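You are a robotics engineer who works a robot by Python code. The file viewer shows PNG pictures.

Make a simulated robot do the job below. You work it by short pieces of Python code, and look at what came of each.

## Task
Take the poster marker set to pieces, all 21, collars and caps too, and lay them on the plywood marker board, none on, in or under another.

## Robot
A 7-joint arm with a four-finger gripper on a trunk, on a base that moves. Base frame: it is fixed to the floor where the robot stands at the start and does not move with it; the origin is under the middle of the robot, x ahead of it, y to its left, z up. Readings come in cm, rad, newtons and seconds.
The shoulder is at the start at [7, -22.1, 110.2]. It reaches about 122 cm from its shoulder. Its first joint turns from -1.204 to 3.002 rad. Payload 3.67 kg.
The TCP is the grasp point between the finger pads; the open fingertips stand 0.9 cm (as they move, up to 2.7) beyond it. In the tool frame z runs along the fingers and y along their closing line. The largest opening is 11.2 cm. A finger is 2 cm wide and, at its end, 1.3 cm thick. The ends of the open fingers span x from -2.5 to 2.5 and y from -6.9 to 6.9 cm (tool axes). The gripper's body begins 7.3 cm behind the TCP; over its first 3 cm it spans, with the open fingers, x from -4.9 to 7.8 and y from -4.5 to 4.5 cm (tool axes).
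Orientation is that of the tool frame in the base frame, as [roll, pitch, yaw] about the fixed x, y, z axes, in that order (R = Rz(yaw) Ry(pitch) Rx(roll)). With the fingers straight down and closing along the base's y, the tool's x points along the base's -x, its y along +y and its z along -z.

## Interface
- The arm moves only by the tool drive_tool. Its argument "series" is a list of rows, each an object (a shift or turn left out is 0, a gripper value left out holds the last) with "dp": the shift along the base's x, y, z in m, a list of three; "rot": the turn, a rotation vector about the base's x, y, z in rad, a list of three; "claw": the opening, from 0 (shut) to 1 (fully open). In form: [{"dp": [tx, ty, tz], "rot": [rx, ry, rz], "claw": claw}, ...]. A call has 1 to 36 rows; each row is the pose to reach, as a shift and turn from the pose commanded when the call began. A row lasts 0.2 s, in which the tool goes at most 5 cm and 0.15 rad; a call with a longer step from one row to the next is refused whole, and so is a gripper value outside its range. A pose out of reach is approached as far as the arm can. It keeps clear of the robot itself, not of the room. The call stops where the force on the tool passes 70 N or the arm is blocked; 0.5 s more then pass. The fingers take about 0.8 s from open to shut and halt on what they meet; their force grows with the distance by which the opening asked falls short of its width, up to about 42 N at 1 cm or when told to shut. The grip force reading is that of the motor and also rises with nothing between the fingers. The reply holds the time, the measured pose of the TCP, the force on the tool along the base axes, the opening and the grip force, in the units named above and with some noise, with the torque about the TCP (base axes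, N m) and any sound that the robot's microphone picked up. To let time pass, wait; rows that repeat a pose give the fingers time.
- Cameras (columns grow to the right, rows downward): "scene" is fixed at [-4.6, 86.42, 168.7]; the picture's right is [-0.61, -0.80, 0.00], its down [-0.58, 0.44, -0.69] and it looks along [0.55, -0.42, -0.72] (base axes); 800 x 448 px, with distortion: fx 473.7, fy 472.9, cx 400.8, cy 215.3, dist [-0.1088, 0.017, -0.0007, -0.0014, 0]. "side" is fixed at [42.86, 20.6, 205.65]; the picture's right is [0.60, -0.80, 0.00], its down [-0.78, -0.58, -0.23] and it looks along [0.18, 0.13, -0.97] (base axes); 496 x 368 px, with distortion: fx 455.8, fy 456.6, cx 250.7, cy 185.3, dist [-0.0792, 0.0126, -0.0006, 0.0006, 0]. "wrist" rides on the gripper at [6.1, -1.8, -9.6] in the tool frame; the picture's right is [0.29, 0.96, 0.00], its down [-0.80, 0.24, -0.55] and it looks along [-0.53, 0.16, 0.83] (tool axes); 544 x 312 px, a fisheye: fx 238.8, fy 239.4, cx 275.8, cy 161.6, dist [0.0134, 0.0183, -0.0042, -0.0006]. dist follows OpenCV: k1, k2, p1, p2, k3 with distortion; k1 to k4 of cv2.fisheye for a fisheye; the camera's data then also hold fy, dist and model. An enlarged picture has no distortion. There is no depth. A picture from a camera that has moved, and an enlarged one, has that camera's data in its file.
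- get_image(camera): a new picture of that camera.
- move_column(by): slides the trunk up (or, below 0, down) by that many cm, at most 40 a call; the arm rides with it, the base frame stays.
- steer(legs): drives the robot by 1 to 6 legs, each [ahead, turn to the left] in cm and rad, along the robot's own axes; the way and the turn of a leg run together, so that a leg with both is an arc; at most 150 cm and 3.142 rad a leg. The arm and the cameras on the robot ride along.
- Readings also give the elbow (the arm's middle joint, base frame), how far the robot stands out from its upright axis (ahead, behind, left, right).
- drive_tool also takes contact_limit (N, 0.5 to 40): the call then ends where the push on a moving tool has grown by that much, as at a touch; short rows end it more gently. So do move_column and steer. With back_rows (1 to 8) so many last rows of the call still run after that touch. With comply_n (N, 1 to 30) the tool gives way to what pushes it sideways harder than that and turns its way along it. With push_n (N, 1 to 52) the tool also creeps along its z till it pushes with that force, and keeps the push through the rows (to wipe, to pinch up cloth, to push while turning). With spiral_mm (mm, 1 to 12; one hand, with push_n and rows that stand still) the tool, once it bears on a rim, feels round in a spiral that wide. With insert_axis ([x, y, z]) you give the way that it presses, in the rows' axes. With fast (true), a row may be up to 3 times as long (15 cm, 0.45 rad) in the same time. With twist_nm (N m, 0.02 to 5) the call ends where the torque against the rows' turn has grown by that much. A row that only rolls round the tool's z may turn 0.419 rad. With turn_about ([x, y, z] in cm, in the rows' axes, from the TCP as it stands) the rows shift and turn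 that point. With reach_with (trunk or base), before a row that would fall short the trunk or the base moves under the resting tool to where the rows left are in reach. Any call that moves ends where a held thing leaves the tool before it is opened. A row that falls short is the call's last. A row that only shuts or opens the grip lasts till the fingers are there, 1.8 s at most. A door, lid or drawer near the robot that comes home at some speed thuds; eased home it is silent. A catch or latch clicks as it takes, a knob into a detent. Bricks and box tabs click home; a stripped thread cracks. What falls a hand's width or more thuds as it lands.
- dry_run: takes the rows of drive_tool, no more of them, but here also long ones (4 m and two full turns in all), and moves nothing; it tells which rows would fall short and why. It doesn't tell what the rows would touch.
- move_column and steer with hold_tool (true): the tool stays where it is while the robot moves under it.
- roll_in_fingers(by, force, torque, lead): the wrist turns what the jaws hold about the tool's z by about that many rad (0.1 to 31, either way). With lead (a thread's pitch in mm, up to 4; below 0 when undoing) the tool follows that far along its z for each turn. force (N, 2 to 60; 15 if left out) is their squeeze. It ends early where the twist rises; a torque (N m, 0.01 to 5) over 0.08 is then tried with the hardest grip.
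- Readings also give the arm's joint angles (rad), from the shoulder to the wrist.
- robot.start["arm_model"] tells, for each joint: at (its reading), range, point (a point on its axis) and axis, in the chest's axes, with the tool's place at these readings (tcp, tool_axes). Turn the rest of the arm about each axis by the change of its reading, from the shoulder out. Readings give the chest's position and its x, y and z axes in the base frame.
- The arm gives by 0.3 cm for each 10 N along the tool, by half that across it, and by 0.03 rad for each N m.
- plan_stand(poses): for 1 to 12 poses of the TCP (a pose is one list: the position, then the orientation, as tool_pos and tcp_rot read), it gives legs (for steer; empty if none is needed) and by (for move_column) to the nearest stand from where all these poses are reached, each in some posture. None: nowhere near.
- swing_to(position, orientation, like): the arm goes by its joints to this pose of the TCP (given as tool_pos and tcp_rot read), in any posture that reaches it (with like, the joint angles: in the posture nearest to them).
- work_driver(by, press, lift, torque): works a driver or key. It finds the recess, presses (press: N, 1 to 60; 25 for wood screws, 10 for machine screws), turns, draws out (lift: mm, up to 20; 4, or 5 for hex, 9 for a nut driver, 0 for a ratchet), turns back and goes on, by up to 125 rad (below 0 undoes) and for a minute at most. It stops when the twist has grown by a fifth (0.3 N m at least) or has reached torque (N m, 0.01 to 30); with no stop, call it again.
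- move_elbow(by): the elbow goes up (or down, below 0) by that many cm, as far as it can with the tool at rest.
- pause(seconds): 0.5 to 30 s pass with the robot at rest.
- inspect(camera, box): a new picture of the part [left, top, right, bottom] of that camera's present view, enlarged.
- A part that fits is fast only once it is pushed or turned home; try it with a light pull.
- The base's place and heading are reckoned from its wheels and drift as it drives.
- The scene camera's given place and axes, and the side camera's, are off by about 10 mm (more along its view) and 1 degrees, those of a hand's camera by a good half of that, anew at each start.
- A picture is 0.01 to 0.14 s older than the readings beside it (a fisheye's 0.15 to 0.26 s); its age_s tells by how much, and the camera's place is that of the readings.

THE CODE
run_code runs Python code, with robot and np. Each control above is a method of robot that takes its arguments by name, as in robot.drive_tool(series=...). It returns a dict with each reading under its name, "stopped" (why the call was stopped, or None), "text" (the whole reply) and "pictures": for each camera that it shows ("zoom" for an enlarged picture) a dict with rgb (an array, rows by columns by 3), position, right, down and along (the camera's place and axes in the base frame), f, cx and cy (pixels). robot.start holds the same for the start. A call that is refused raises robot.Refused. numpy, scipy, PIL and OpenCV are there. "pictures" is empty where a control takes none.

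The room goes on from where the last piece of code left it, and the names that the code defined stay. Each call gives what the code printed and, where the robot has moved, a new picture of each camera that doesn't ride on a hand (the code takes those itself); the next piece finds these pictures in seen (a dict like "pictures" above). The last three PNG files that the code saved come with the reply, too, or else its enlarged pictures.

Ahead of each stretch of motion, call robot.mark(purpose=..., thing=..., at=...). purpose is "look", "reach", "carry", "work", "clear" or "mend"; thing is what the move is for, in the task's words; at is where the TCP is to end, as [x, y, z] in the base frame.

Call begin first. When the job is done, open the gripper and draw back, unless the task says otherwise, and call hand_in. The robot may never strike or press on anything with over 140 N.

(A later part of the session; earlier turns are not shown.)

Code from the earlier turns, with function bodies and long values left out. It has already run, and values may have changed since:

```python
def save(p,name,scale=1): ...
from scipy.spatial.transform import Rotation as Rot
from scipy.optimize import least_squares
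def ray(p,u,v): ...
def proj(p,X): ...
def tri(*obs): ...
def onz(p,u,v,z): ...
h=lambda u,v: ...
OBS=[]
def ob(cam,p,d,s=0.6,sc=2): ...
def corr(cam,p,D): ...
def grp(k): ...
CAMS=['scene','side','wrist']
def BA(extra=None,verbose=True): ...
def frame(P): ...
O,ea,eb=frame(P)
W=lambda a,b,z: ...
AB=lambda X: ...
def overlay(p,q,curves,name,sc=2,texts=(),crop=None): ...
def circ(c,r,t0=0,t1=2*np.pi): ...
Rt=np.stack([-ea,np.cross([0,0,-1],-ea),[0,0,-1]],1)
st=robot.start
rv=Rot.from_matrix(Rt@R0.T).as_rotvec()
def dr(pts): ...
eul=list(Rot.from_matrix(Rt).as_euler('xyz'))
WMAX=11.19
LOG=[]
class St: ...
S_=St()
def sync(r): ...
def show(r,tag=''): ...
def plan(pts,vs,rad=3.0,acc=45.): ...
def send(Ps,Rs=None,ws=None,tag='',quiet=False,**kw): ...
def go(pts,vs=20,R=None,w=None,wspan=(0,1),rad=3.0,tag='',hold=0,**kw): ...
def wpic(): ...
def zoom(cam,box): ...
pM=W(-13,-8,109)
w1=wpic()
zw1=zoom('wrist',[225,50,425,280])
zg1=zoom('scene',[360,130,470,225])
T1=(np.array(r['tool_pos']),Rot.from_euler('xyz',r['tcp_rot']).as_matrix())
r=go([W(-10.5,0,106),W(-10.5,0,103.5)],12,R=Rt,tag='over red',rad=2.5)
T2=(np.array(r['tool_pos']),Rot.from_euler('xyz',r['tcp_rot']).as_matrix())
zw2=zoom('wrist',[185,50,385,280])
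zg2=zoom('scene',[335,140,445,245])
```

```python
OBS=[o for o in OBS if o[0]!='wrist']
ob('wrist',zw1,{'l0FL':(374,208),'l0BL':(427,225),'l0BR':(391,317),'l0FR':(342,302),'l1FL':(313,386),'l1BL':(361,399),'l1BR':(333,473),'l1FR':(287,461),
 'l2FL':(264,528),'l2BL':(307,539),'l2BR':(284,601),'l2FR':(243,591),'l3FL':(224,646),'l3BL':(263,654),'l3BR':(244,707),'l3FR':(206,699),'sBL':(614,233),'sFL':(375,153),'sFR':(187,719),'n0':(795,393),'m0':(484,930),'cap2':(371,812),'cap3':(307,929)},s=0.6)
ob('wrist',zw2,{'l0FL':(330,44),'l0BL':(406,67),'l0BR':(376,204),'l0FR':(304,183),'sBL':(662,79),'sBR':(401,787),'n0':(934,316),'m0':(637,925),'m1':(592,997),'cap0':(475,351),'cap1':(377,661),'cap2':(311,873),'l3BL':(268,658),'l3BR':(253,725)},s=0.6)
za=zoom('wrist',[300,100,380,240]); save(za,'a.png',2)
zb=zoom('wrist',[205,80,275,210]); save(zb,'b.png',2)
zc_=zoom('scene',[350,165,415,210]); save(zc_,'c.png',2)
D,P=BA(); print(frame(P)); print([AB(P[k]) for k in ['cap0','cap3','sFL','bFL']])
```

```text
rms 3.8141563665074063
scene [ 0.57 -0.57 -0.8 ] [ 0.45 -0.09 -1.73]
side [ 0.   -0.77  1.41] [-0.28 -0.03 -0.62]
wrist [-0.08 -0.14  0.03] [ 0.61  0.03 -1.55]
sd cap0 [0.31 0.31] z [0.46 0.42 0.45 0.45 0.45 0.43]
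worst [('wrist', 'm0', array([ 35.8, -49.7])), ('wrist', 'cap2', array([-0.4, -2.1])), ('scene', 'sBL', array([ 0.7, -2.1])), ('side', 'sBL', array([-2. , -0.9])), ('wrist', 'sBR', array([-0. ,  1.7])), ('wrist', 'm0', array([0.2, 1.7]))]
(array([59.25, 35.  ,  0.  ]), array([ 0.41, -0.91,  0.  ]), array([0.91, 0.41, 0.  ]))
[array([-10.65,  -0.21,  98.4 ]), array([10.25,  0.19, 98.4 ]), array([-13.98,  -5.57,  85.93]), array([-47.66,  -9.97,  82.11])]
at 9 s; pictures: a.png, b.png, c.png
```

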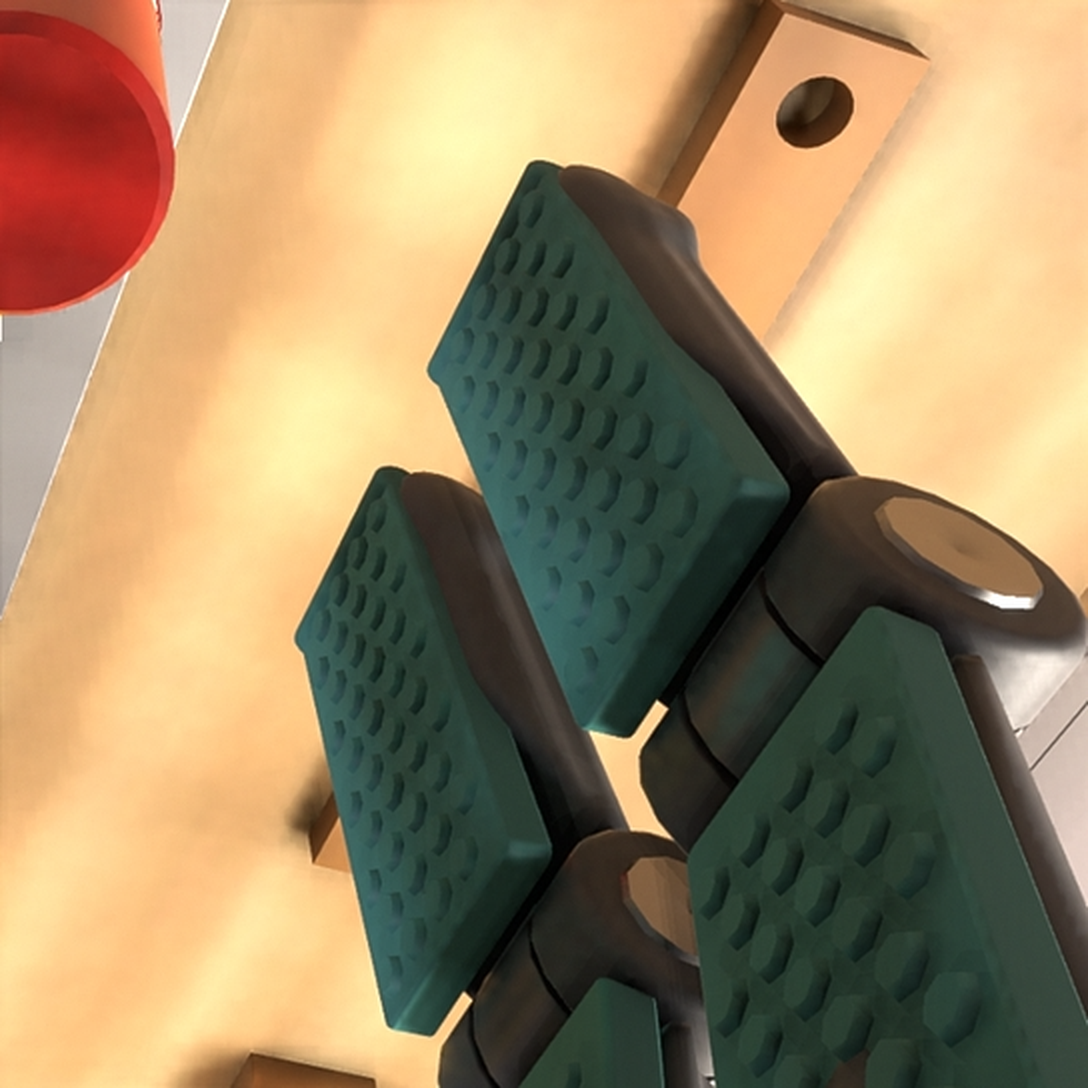

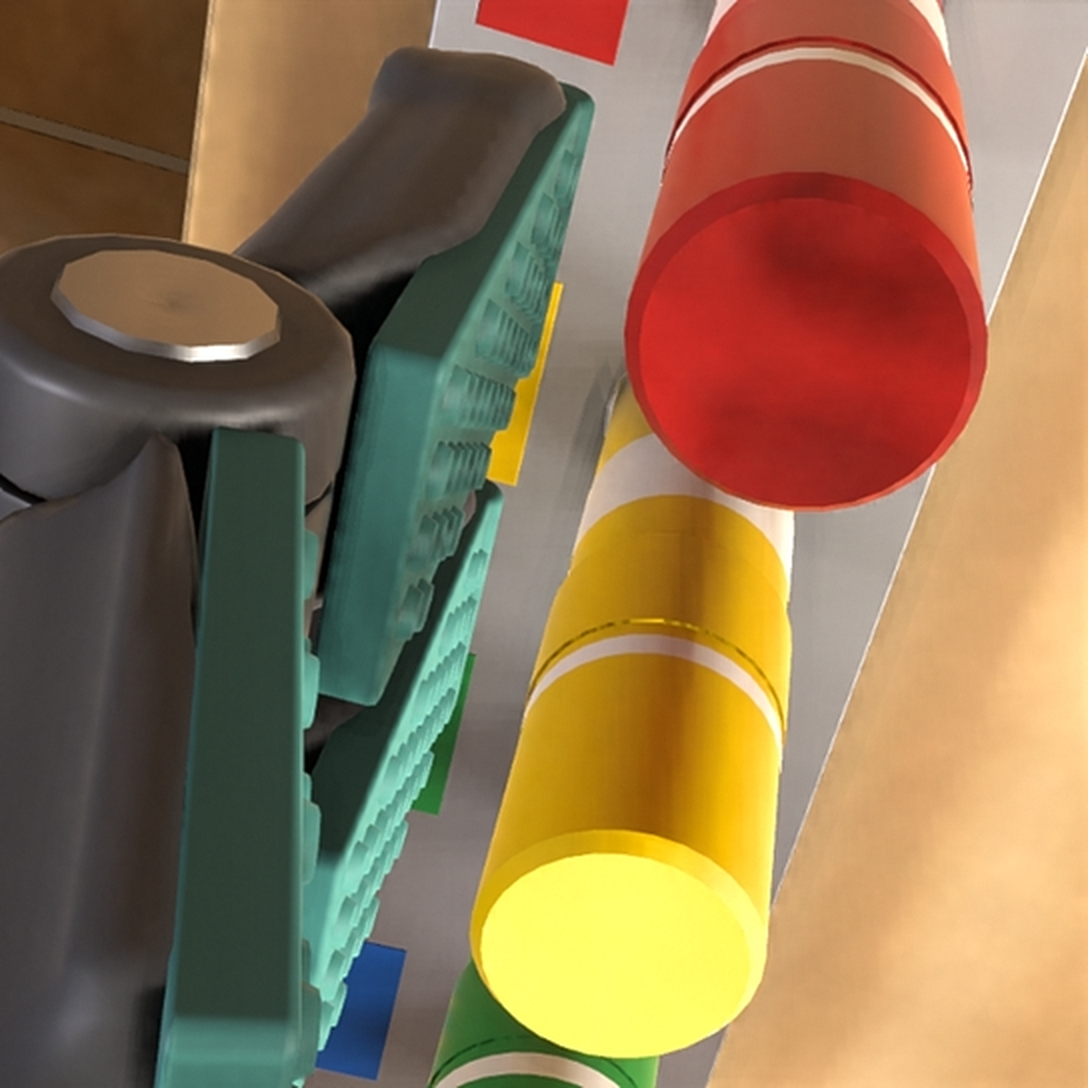

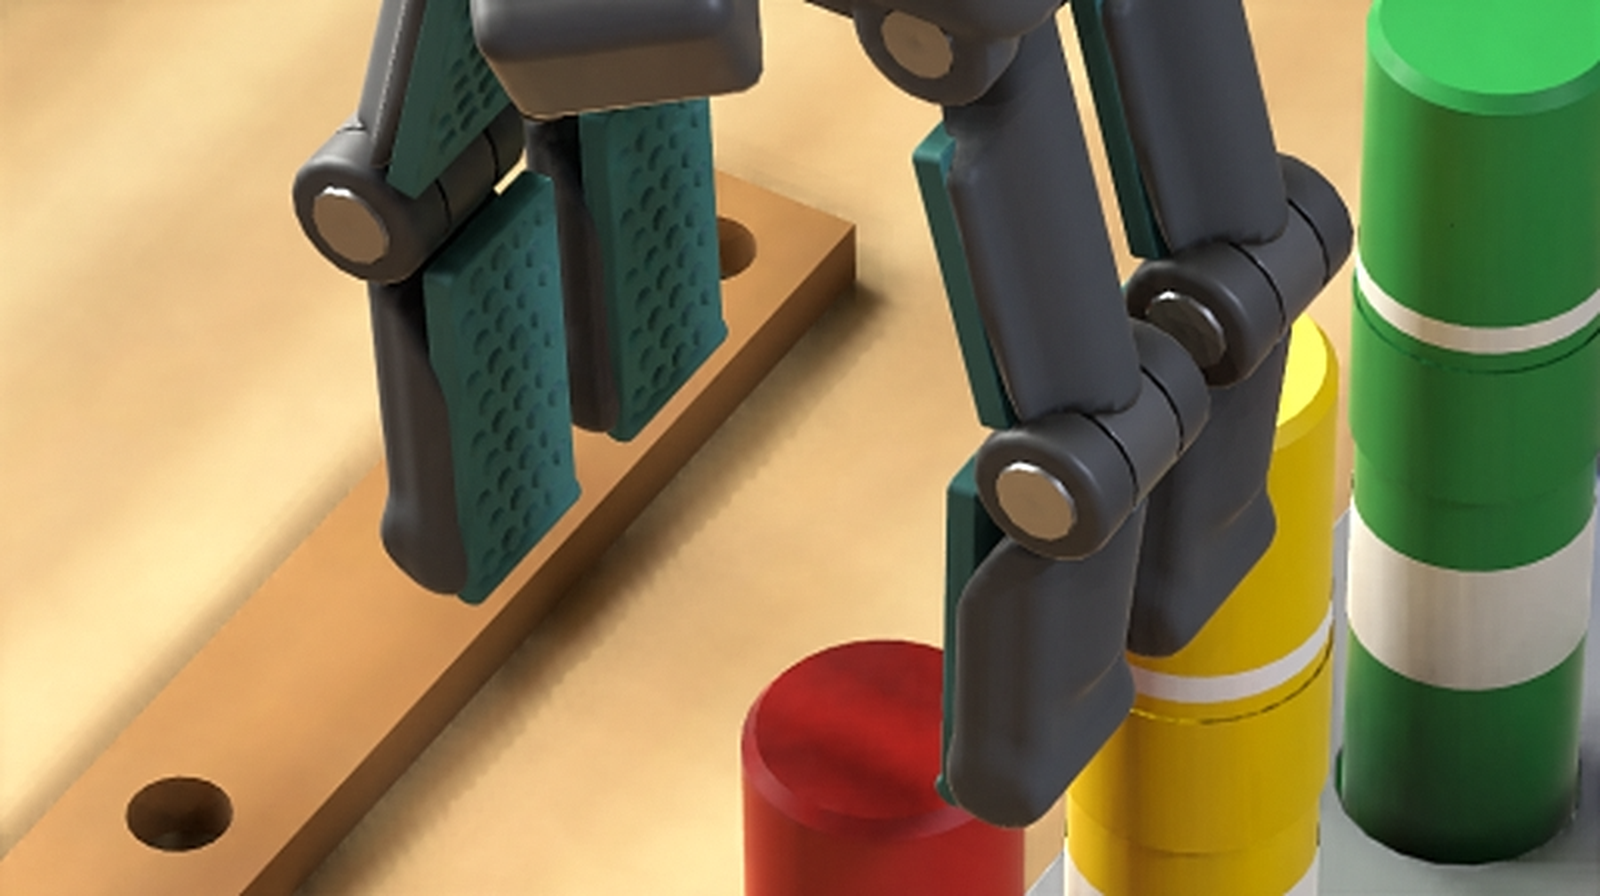

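```python
OBS=[(o[0],o[1],'m1',*o[3:]) if (o[0]=='wrist' and o[2]=='m0' and abs(o[1]['cx']-zw1['cx'])<1e-6) else o for o in OBS]
GOBS=[]
def gob(cam,p,d,s=1.2):
    for k,(u,v) in d.items(): GOBS.append((cam,{a:b for a,b in p.items() if a!='rgb'},k,(u+.5)/2-.5,(v+.5)/2-.5,s))
gob('wrist',za,{'A1':(528,165),'A2':(429,372),'A3':(378,470),'A4':(296,638),'B1':(738,490),'B2':(585,728),'B3':(508,852),'B4':(389,1026),'K+':(961,552)},2)
gob('wrist',zb,{'C1':(594,95),'C3':(502,490),'D1':(441,355),'D2':(376,704),'K-':(167,302)},2)
gob('wrist',zw2,{'L-':(62,963)},1.5)
gob('scene',zc_,{'A1':(478,602),'A2':(580,496),'A3':(629,440),'A4':(727,337),'B1':(449,274),'B2':(555,180),'D1':(948,487),'K+':(349,226),'K-':(1036,501),'L-':(918,45)},1.5)
def gpt(k,g):
    xo,xi,y,zt,zb_,xk,yk,zk,xl,yl,zl,yb=g
    if k[0]=='K': return np.array([xk,yk*(1 if k[1]=='+' else -1),zk])
    if k[0]=='L': return np.array([xl,-yl,zl])
    return np.array([[xo,xi,-xi,-xo][int(k[1])-1],(y if k[0] in 'AC' else yb)*(1 if k[0] in 'AB' else -1),zt if k[0] in 'AC' else zb_])
g0=np.array([2.5,.5,2.8,2.5,-1,2.6,3.8,-2,2.6,2,-7,2.8]); gs=np.array([.05,.05,.05,.15,1,1,1,1,1,1,1,.2])
def BA2():
    names=sorted({o[2] for o in OBS}); groups=sorted({grp(k) for k in names}); ng=len(groups); nn=len(names)
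    views=sorted({tuple(np.round(o[1]['position'],0)) for o in OBS if o[0]=='wrist'})
    x0=np.concatenate([np.concatenate([D[c] for c in CAMS]),[np.mean([P[k][2] for k in names if grp(k)==g]) for g in groups],np.concatenate([P[k][:2] for k in names]),g0,np.zeros(6*len(views))])
    def unpack(x):
        D={c:x[6*i:6*i+6] for i,c in enumerate(CAMS)}; Z=dict(zip(groups,x[18:18+ng]))
        P={k:np.r_[x[18+ng+2*i:20+ng+2*i],Z[grp(k)]] for i,k in enumerate(names)}
        return D,P,x[18+ng+2*nn:30+ng+2*nn],dict(zip(views,x[30+ng+2*nn:].reshape(-1,6)))
    def res(x):
        D,P,g,V=unpack(x); r=[]; cache={}
        for j,(cam,p,k,u,v,s) in enumerate(OBS+GOBS):
            isg=j>=len(OBS); key=(cam,p['f'],p['cx'],p['cy'],tuple(p['position']),isg)
            if key not in cache:
                DD=dict(D)
                if cam=='wrist' and not isg: DD['wrist']=D['wrist']+V[tuple(np.round(p['position'],0))]
                cache[key]=corr(cam,p,DD)
            X=T2[0]+T2[1]@gpt(k,g) if isg else P[k]
            r+=list((proj(cache[key],X)[0]-[u,v])/s)
        for c in CAMS:
            sc=0.55 if c=='wrist' else 1
            r+=list(D[c][:3]/(np.array([.6,.6,1.0])*sc))+list(D[c][3:]/(0.011*sc))
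        r+=list((g-g0)/gs)
        for v in V.values(): r+=list(v[:3]/0.04)+list(v[3:]/0.0015)
        return np.array(r)
    s=least_squares(res,x0,loss='soft_l1',f_scale=2.0,x_scale='jac')
    D2,P2,g,V=unpack(s.x); sd=np.sqrt(np.diag(np.linalg.pinv(s.jac.T@s.jac)))
    print('rms',np.sqrt(np.mean(s.fun**2)))
    for c in CAMS: print(c,D2[c][:3],np.degrees(D2[c][3:]))
    i=names.index('cap0'); print('sd cap0',sd[18+ng+2*i:20+ng+2*i],'z',sd[18:18+ng]); print('g',g); print([ (v[:3].round(2),np.degrees(v[3:]).round(2)) for v in V.values()])
    A_=OBS+GOBS; rr=s.fun[:2*len(A_)].reshape(-1,2); print('worst',[(A_[i][0],A_[i][2],rr[i].round(1)) for i in np.argsort(-np.abs(rr).max(1))[:8]])
    return D2,P2,g
D,P,g=BA2(); print(frame(P)); print([AB(P[k]) for k in ['cap0','cap1','cap2','cap3','sFL','bFL']])
print('red cap in tool frame',T2[1].T@(P['cap0']-T2[0]))
```

```text
rms 0.6333186624695556
scene [ 0.23 -0.29 -1.59] [ 0.61  0.28 -0.99]
side [-0.74  0.28  0.5 ] [0.03 0.34 0.12]
wrist [-0.51 -0.4  -0.28] [ 0.31 -0.09 -0.66]
sd cap0 [0.05 0.05] z [0.23 0.16 0.21 0.21 0.21 0.19]
g [ 2.47  0.53  2.85  2.54 -1.92  2.61  4.14 -2.33  2.62  2.81 -7.76  3.01]
[(array([0.02, 0.01, 0.01]), array([-0.04,  0.03,  0.01])), (array([ 0.03,  0.2 , -0.04]), array([-0.05,  0.02,  0.01]))]
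worst [('scene', 'B1', array([-0. ,  2.8])), ('wrist', 'D1', array([0.3, 2.7])), ('wrist', 'B1', array([ 0.7, -2. ])), ('scene', 'sBL', array([ 0.9, -1.9])), ('wrist', 'B3', array([-0.2, -1.7])), ('side', 'sBL', array([-1.5, -0.7])), ('scene', 'B2', array([-1.5, -1.1])), ('scene', 'sFR', array([-0.4, -1.4]))]
(array([58.76, 34.76,  0.  ]), array([ 0.4 , -0.92,  0.  ]), array([0.92, 0.4 , 0.  ]))
[array([-10.68,  -0.61,  98.69]), array([-3.68, -0.57, 98.69]), array([ 3.33, -0.52, 98.69]), array([10.32, -0.49, 98.69]), array([-14.06,  -5.86,  86.15]), array([-47.94,  -9.81,  82.34])]
red cap in tool frame [ 0.06 -0.68  4.75]
at 9 s; pictures: none, as the robot has not moved
```

```python
O,ea,eb=frame(P); Rt=np.stack([-ea,np.cross([0,0,-1],-ea),[0,0,-1]],1)
print([AB(P[k]) for k in ['cap0','cap1','cap2','cap3','sFL','sBR','bFL','bBR','n0','m0','g3']])
def meas(r): return np.array(r['tool_pos']),Rot.from_euler('xyz',r['tcp_rot']).as_matrix()
bias=T2[0]-S_.pos; rb=Rot.from_matrix(T2[1]@S_.R.T).as_rotvec(); print(bias,np.degrees(rb))
Rc=Rot.from_rotvec(-rb).as_matrix()@Rt
r=go([W(-10.5,0,101.8)-bias,W(-10.5,0,98.0)-bias],8,R=Rc,tag='round red cap',rad=1,hold=1,contact_limit=6)
T3=meas(r)
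z3=zoom('wrist',[205,70,365,240]); q=corr('wrist',z3,D); c=P['cap0']
overlay(z3,q,[(circ(c,1.45),(0,255,255)),(circ(c-[0,0,4.25],1.6),(0,255,255)),(circ(P['cap1'],1.45),(0,0,255)),(circ(P['cap2'],1.45),(0,0,255))],'a.png')
s3=zoom('scene',[345,170,425,240]); save(s3,'b.png',2)
```

```text
[array([-10.51,  -0.  ,  98.69]), array([-3.5 , -0.  , 98.69]), array([ 3.51,  0.  , 98.69]), array([10.5 , -0.  , 98.69]), array([-13.91,  -5.23,  86.15]), array([14.05,  3.67, 86.15]), array([-47.81,  -8.98,  82.34]), array([48.17, 27.65, 82.34]), array([-9.67, 15.25, 83.51]), array([21.67, 17.24, 84.69]), array([-21.44,  17.32,  84.32])]
[ 0.02  0.16 -0.06] [-0.29  0.1  -0.03]
round red cap t=11.4 abz [-10.44   0.04  98.23] rot_err [ 0.  -0.2  0.2] F(a,b,z) [-0.6  0.5  0.2] T [ 0.01 -0.04  0.02] w 5.59 g 0.1 stop None ["joints allow a turn about the tool's z of: [3.665, -2.793]"]
at 11 s; pictures: scene, side, a.png, b.png
```

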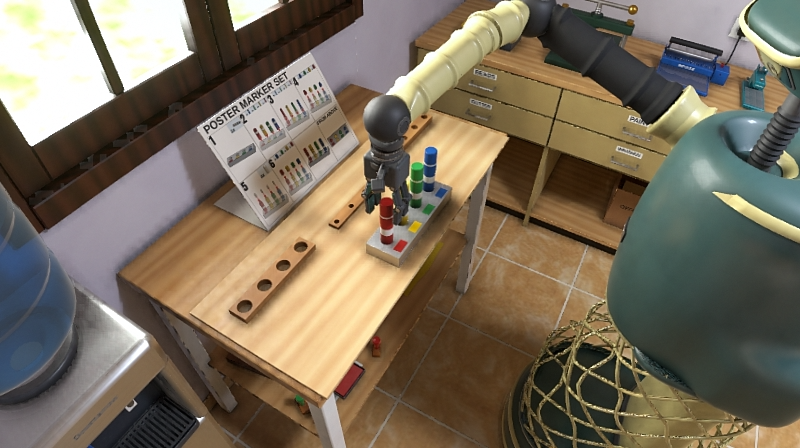

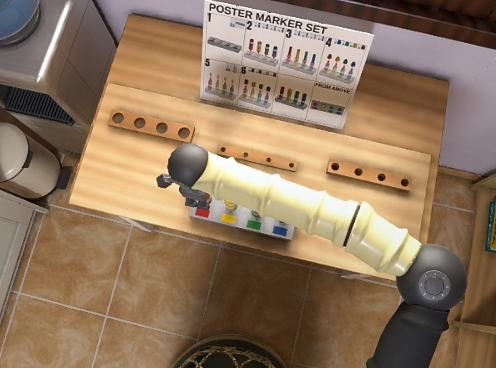

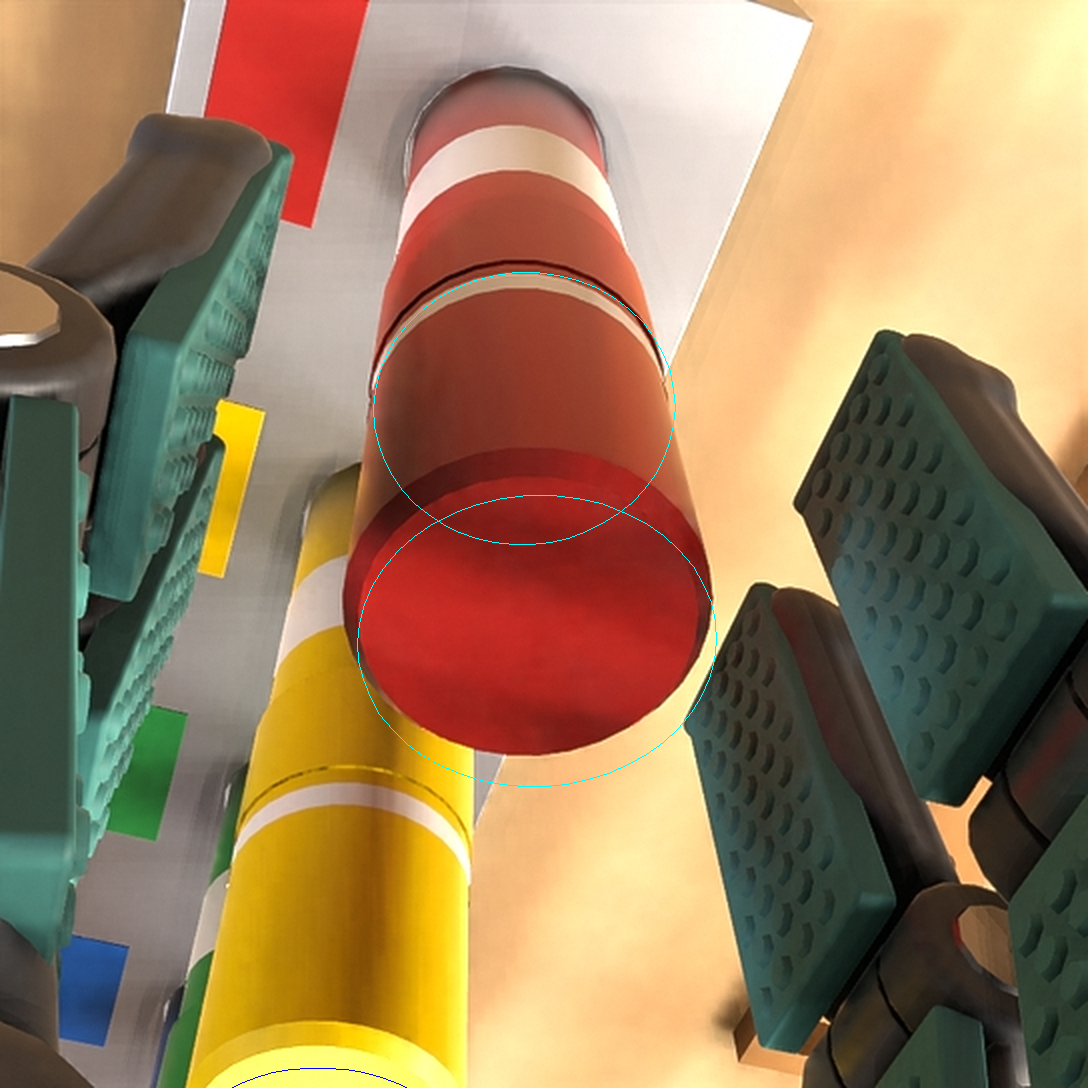

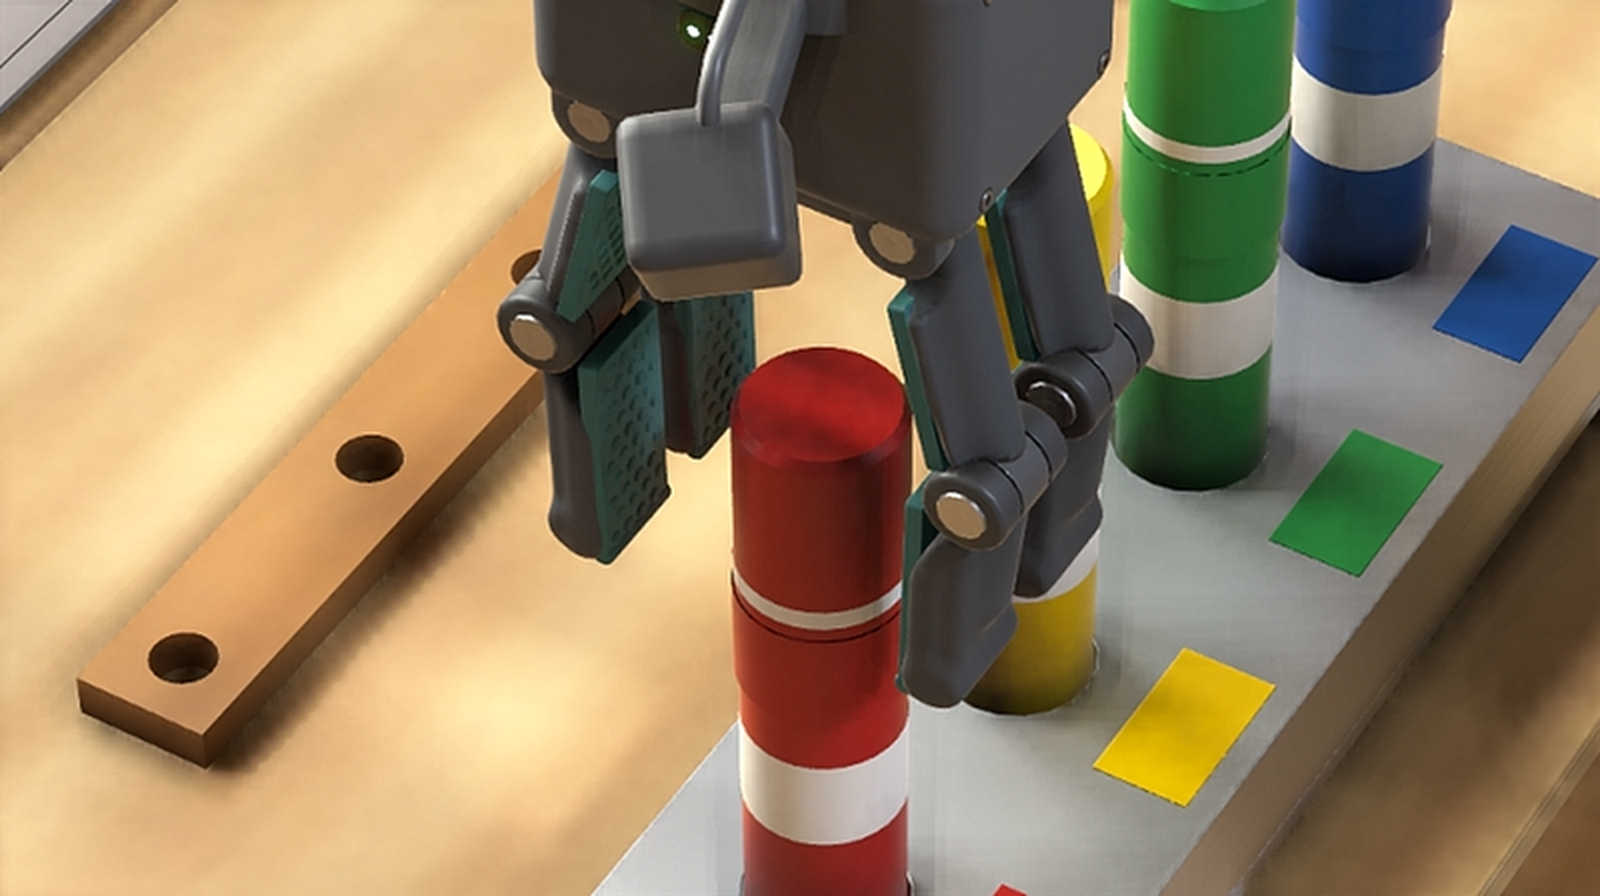

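```python
z3b=zoom('wrist',[190,20,400,290]); save(z3b,'a.png',2); save(zg1,'b.png',2)
print({k:v for k,v in z3b.items() if k!='rgb'})
for i in range(3):
    rr=robot.get_image(camera='wrist'); pp=rr['pictures']['wrist']; print(pp['position'],pp['age_s'])
print(T3)
```

```text
{'position': array([ 50.59,  49.12, 107.88]), 'right': array([0.76, 0.65, 0.01]), 'down': array([ 0.54, -0.64,  0.56]), 'along': array([ 0.36, -0.42, -0.83]), 'f': 390.9, 'cx': 227.9, 'cy': 288.5, 'age_s': 0.204}
[ 50.59  49.12 107.88] 0.204
[ 50.59  49.12 107.88] 0.204
[ 50.59  49.12 107.88] 0.204
(array([54.65, 44.36, 98.23]), array([[-0.4 ,  0.92,  0.  ],
       [ 0.92,  0.4 ,  0.  ],
       [-0.  ,  0.  , -1.  ]]))
at 11 s; pictures: a.png, b.png
```

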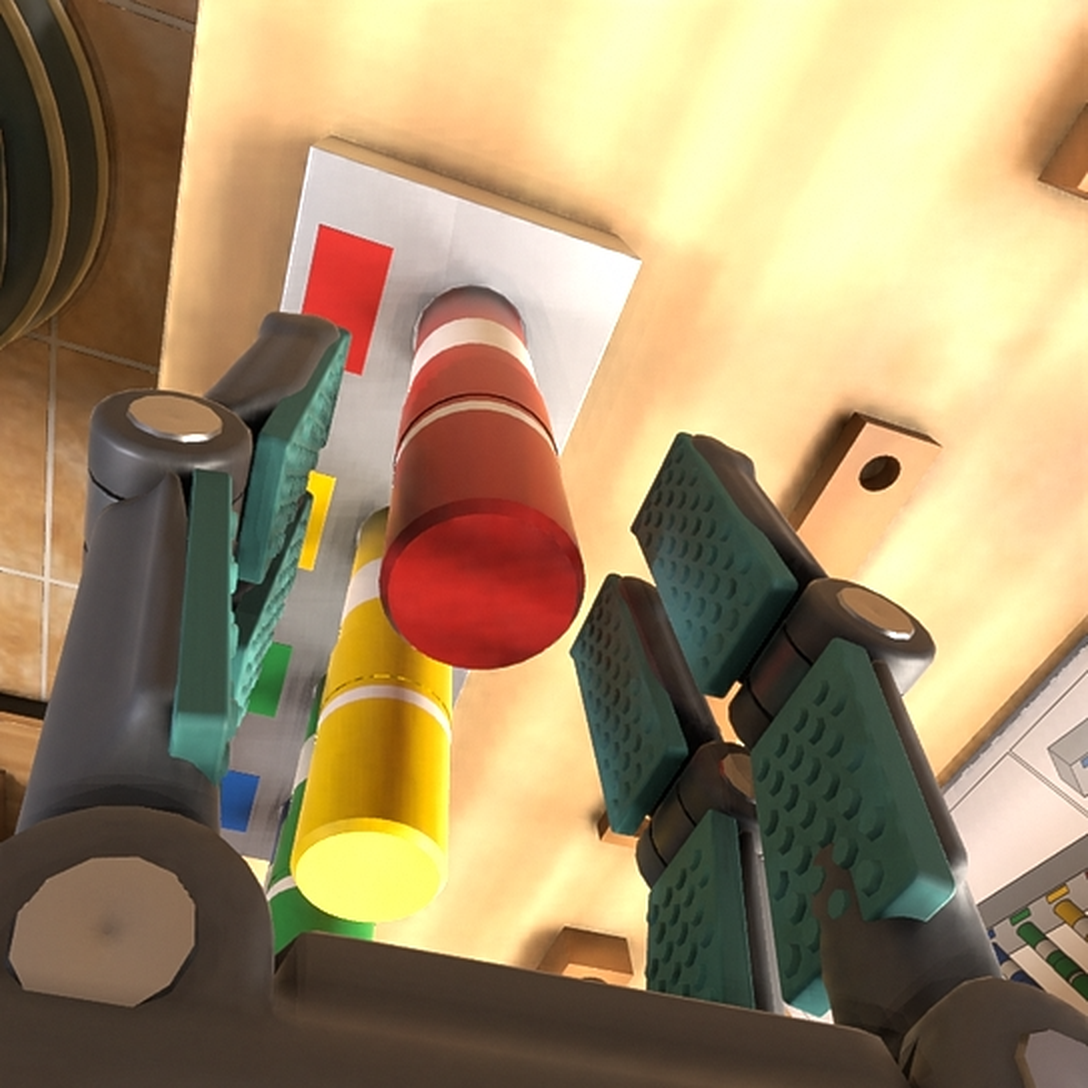

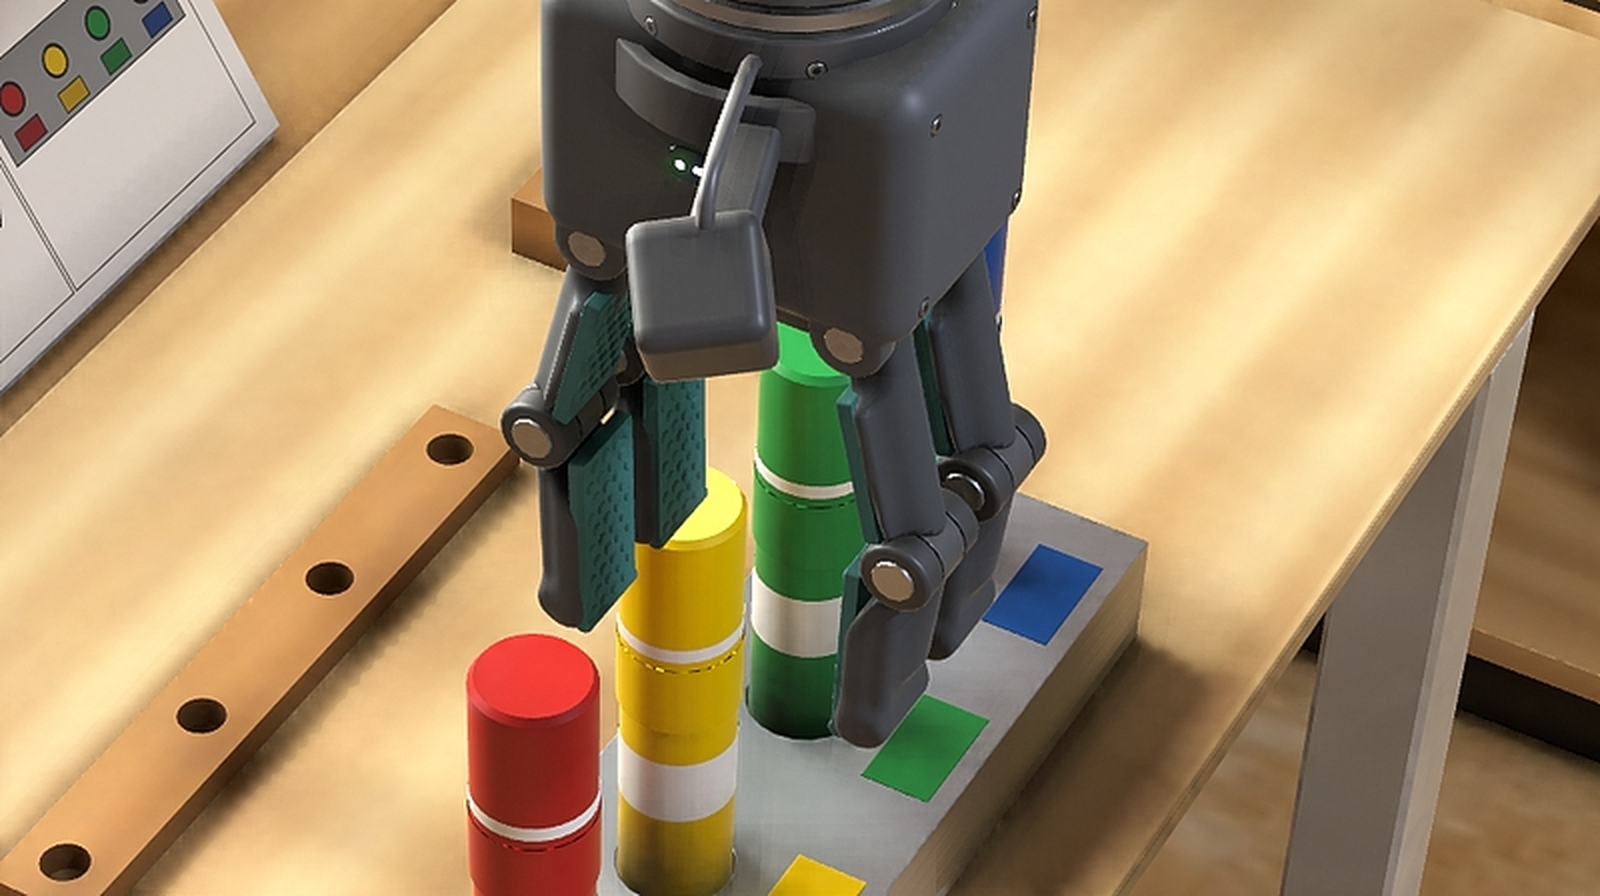

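```python
ob('wrist',z3b,{'l0FL':(319,225),'l0BL':(392,248),'l0BR':(362,376),'sBL':(642,261),'sFL':(310,147),'n0':(880,472),'cap0':(483,589),'cap1':(370,876),'l1BL':(336,477),'l1BR':(314,571),'l2BL':(292,645),'l2BR':(275,717),'l3BL':(260,775),'l3BR':(246,832)},s=0.6)
GOBS=[(*o[:6],T2) for o in GOBS if o[2][0] not in 'BD']
def gob(cam,p,d,T,s=1.2):
    for k,(u,v) in d.items(): GOBS.append((cam,{a:b for a,b in p.items() if a!='rgb'},k,(u+.5)/2-.5,(v+.5)/2-.5,s,T))
gob('scene',s3,{'K+':(532,337),'K-':(959,516),'L-':(893,243),'A1':(608,562),'A2':(670,494),'L+':(589,122)},T3)
gob('scene',zg1,{'K+':(530,437),'K-':(892,580),'L-':(843,346),'A1':(587,629),'A2':(637,576),'L+':(586,248)},T1)
def gpt(k,g):
    xo,xi,y,zt,zb_,xk,yk,zk,xl,yl,zl,yb=g
    sg=1 if k[1]=='+' else -1
    if k[0]=='K': return np.array([xk,yk*sg,zk])
    if k[0]=='L': return np.array([xl,yl*sg,zl])
    return np.array([[xo,xi,-xi,-xo][int(k[1])-1],y*(1 if k[0] in 'AB' else -1),zt])
RAD={'cap':1.42,'n':0.7,'m':1.05,'g':1.65}
def BA3(sv=0.05,sr=0.002):
    names=sorted({o[2] for o in OBS}); groups=sorted({grp(k) for k in names}); ng=len(groups); nn=len(names)
    vk=lambda p:tuple(np.round(p['position'],0))
    views=sorted({vk(o[1]) for o in OBS if o[0]=='wrist'})
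    x0=np.concatenate([np.concatenate([D[c] for c in CAMS]),[np.mean([P[k][2] for k in names if grp(k)==g]) for g in groups],np.concatenate([P[k][:2] for k in names]),g0,np.zeros(6*len(views))])
    def unpack(x):
        D={c:x[6*i:6*i+6] for i,c in enumerate(CAMS)}; Z=dict(zip(groups,x[18:18+ng]))
        P={k:np.r_[x[18+ng+2*i:20+ng+2*i],Z[grp(k)]] for i,k in enumerate(names)}
        return D,P,x[18+ng+2*nn:30+ng+2*nn],dict(zip(views,x[30+ng+2*nn:].reshape(-1,6)))
    def res(x):
        D,P,g,V=unpack(x); r=[]; cache={}
        for j,o in enumerate(OBS+GOBS):
            cam,p,k,u,v,s=o[:6]
            isg=j>=len(OBS); key=(cam,p['f'],p['cx'],p['cy'],tuple(p['position']),isg)
            if key not in cache:
                q=corr(cam,p,D)
                if cam=='wrist' and not isg:
                    d=V[vk(p)]; Rv=Rot.from_rotvec(d[3:]).as_matrix(); q['position']=q['position']+d[:3]
                    for a in ['right','down','along']: q[a]=Rv@q[a]
                cache[key]=q
            X=o[6][0]+o[6][1]@gpt(k,g) if isg else P[k]
            if not isg and cam=='wrist' and grp(k) in RAD:
                uv=proj(cache[key],circ(X,RAD[grp(k)])); uv=(uv.min(0)+uv.max(0))/2
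            else: uv=proj(cache[key],X)[0]
            r+=list((uv-[u,v])/s)
        for c in CAMS:
            sc=0.55 if c=='wrist' else 1
            r+=list(D[c][:3]/(np.array([.6,.6,1.0])*sc))+list(D[c][3:]/(0.011*sc))
        r+=list((g-g0)/gs)
        for v in V.values(): r+=list(v[:3]/sv)+list(v[3:]/sr)
        return np.array(r)
    s=least_squares(res,x0,loss='soft_l1',f_scale=2.0,x_scale='jac')
    D2,P2,g,V=unpack(s.x); sd=np.sqrt(np.diag(np.linalg.pinv(s.jac.T@s.jac)))
    print('rms',np.sqrt(np.mean(s.fun**2)))
    for c in CAMS: print(c,D2[c][:3],np.degrees(D2[c][3:]))
    i=names.index('cap0'); print('sd cap0',sd[18+ng+2*i:20+ng+2*i],'z',sd[18:18+ng]); print('g',g); print([ (k[2],v[:3].round(2),np.degrees(v[3:]).round(2)) for k,v in V.items()])
    A_=OBS+GOBS; rr=s.fun[:2*len(A_)].reshape(-1,2); print('worst',[(A_[i][0],A_[i][2],rr[i].round(1)) for i in np.argsort(-np.abs(rr).max(1))[:8]])
    return D2,P2,g
D,P,g=BA3(); print([AB(P[k]) for k in ['cap0','cap1','cap2','cap3','sFL','bFL']])
print('red cap in tool frame',T3[1].T@(P['cap0']-T3[0]))
q=corr('wrist',z3,D); c=P['cap0']
overlay(z3,q,[(circ(c,1.42),(0,255,255)),(circ(c-[0,0,4.25],1.6),(0,255,255)),(circ([c[0],c[1],P['sFL'][2]],1.55),(0,255,255)),(circ(P['cap1'],1.42),(0,0,255))],'a.png')
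```

```text
rms 0.7364152539336449
scene [ 0.67 -0.17 -1.1 ] [ 0.73  0.01 -0.88]
side [-0.69  0.67  0.98] [0.27 0.31 0.03]
wrist [-0.54 -0.39 -0.17] [ 0.24  0.08 -0.54]
sd cap0 [0.05 0.05] z [0.2  0.16 0.19 0.19 0.19 0.17]
g [ 2.46  0.52  2.82  2.47 -1.    2.56  4.12 -2.29  2.51  2.82 -7.64  2.8 ]
[(np.float64(119.0), array([ 0.03,  0.  , -0.01]), array([-0.01, -0.07,  0.09])), (np.float64(108.0), array([ 0.11, -0.02,  0.33]), array([ 0.04, -0.13, -0.08])), (np.float64(113.0), array([ 0.07, -0.04,  0.16]), array([-0.09, -0.11,  0.09]))]
worst [('scene', 'L+', array([-2.1, -2.4])), ('scene', 'L-', array([-1.6, -2.1])), ('scene', 'A2', array([-1.1, -2. ])), ('scene', 'K-', array([-0.9, -2. ])), ('scene', 'A1', array([1.7, 0.6])), ('scene', 'K+', array([-1.6, -1.5])), ('scene', 'sFR', array([-0.4, -1.5])), ('scene', 'A1', array([-0.4, -1.5]))]
[array([-10.47,   0.04,  98.72]), array([-3.5 ,  0.05, 98.72]), array([ 3.48,  0.07, 98.72]), array([10.44,  0.07, 98.72]), array([-13.86,  -5.13,  86.25]), array([-47.61,  -8.91,  82.52])]
red cap in tool frame [ 0.03 -0.   -0.49]
at 11 s; pictures: a.png
```

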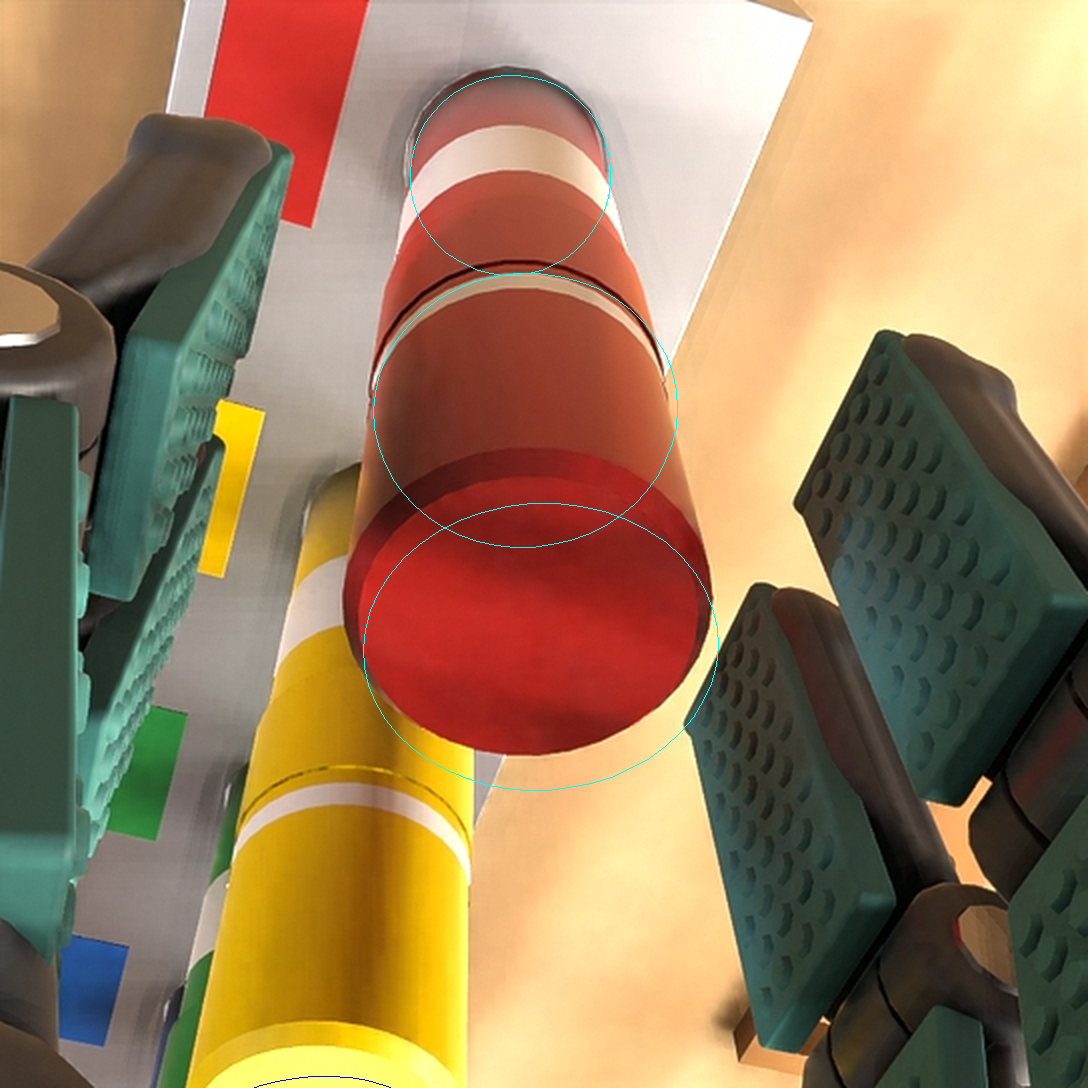

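```python
def grip(w,tag='grip',hold=0):
    return send([S_.pos.copy()]*(1+hold),None,[w]*(1+hold),tag)
robot.mark(purpose='work',thing='red cap',at=list(W(-10.5,0,99.3)))
r=grip(2.0)
T4=meas(r); z4=zoom('wrist',[205,70,365,240]); save(z4,'a.png',2)
up=np.array([0,0,1.])
r=send([S_.pos+up*d for d in np.linspace(0.2,1.2,6)],tag='pull',contact_limit=22)
s4=zoom('scene',[345,175,435,270]); save(s4,'b.png',2)
```

```text
grip t=12.2 abz [-10.42   0.06  98.24] rot_err [ 0.1 -0.1  0.2] F(a,b,z) [ 0.2 -0.5  1. ] T [-0.01 -0.02 -0.01] w 2.95 g 35.1 stop None ['mean force: [-0.09, -0.1, 0.47]', "joints allow a turn about the tool's z of: [3.665, -2.793]"]
pull t=13.8 abz [-10.5    0.05  99.09] rot_err [ 0.  -0.2  0.2] F(a,b,z) [-0.9  0.2  0.2] T [ 0.02  0.01 -0.03] w 2.95 g 34.8 stop None ["joints allow a turn about the tool's z of: [3.665, -2.793]"]
at 14 s; pictures: scene, side, a.png, b.png
```

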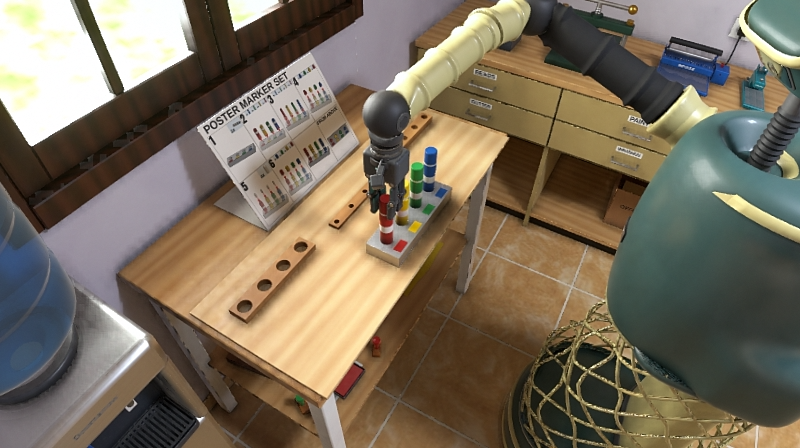

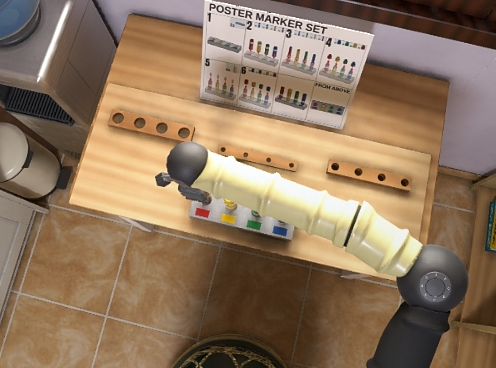

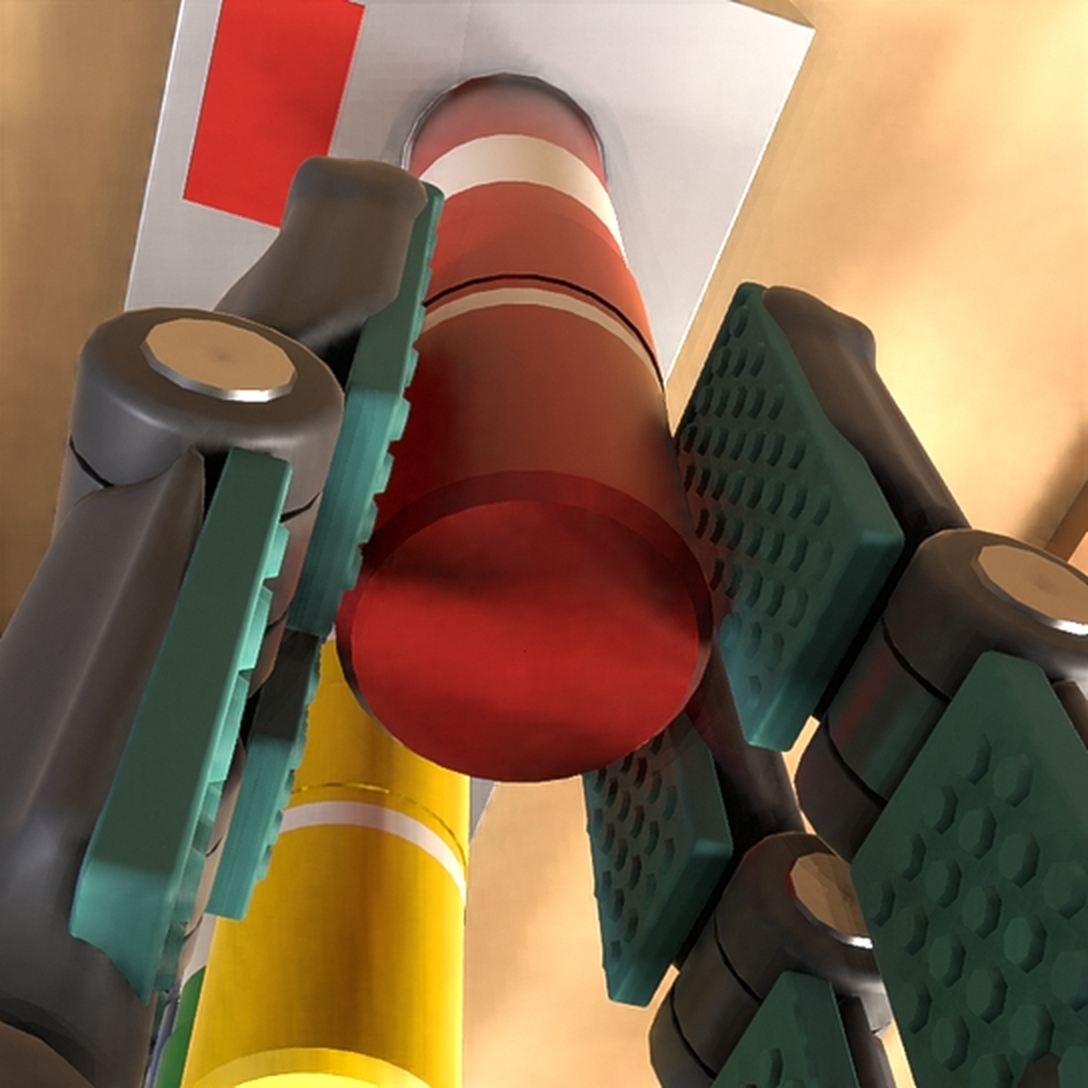

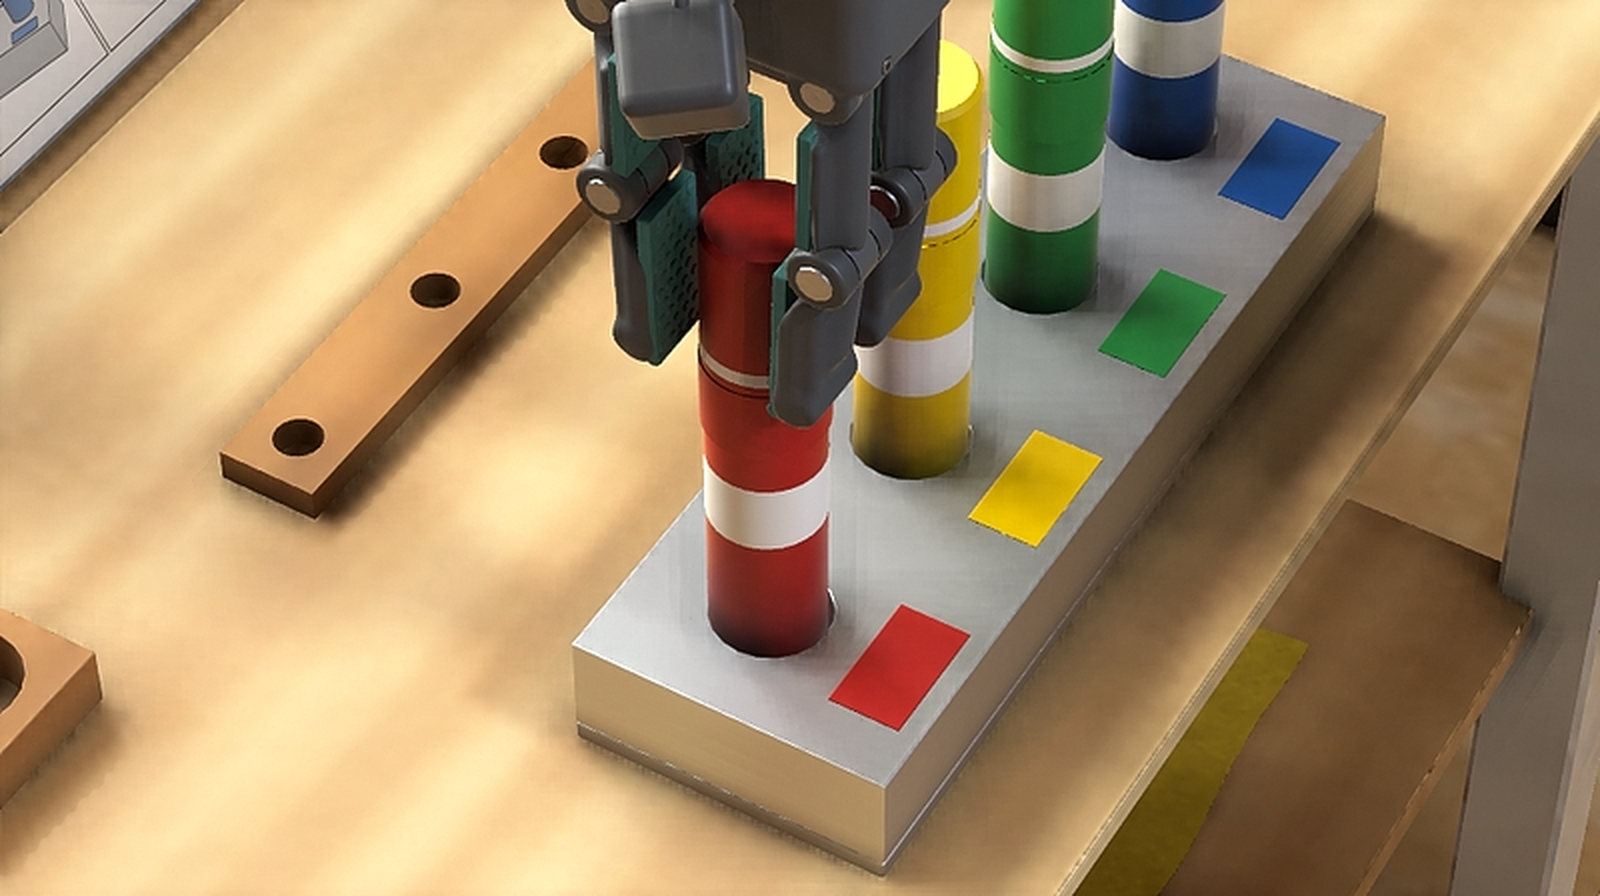

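```python
z5=zoom('wrist',[235,60,325,160]); save(z5,'a.png',2)
save(zoom('scene',[215,150,295,225]),'b.png',2)
save(zoom('scene',[240,85,335,160]),'c.png',2)
print(LOG[-1][1])
```

```text
time: 13.8
tool_pos: [54.64, 44.42, 99.09]
tcp_rot: [3.139, 0.001, 1.983]
contact_force: [-0.2, 0.9, 0.2]
wrist_torque: [0.02, -0.01, -0.03]
gripper_width: 2.95
grip_force: 34.8
joint angles: [1.934, 0.18, 1.353, 1.63, 1.918, 1.407, -0.178]
elbow: [62.24, -2.83, 128.08]
joints allow a turn about the tool's z of: [3.665, -2.793]
trunk travel left (down, up): [-55.0, 29.0]
robot x, y, heading: [0.13, 0.25, 0.42]
stands out: [73.0, 28.0, 30.0, 35.5]
chest position: [0.09, 0.08, 110.28]
chest axes: [[0.9129, 0.4081, -0.0002], [-0.4081, 0.9129, 0.0001], [0.0003, 0.0, 1.0]]
at 14 s; pictures: a.png, b.png, c.png
```

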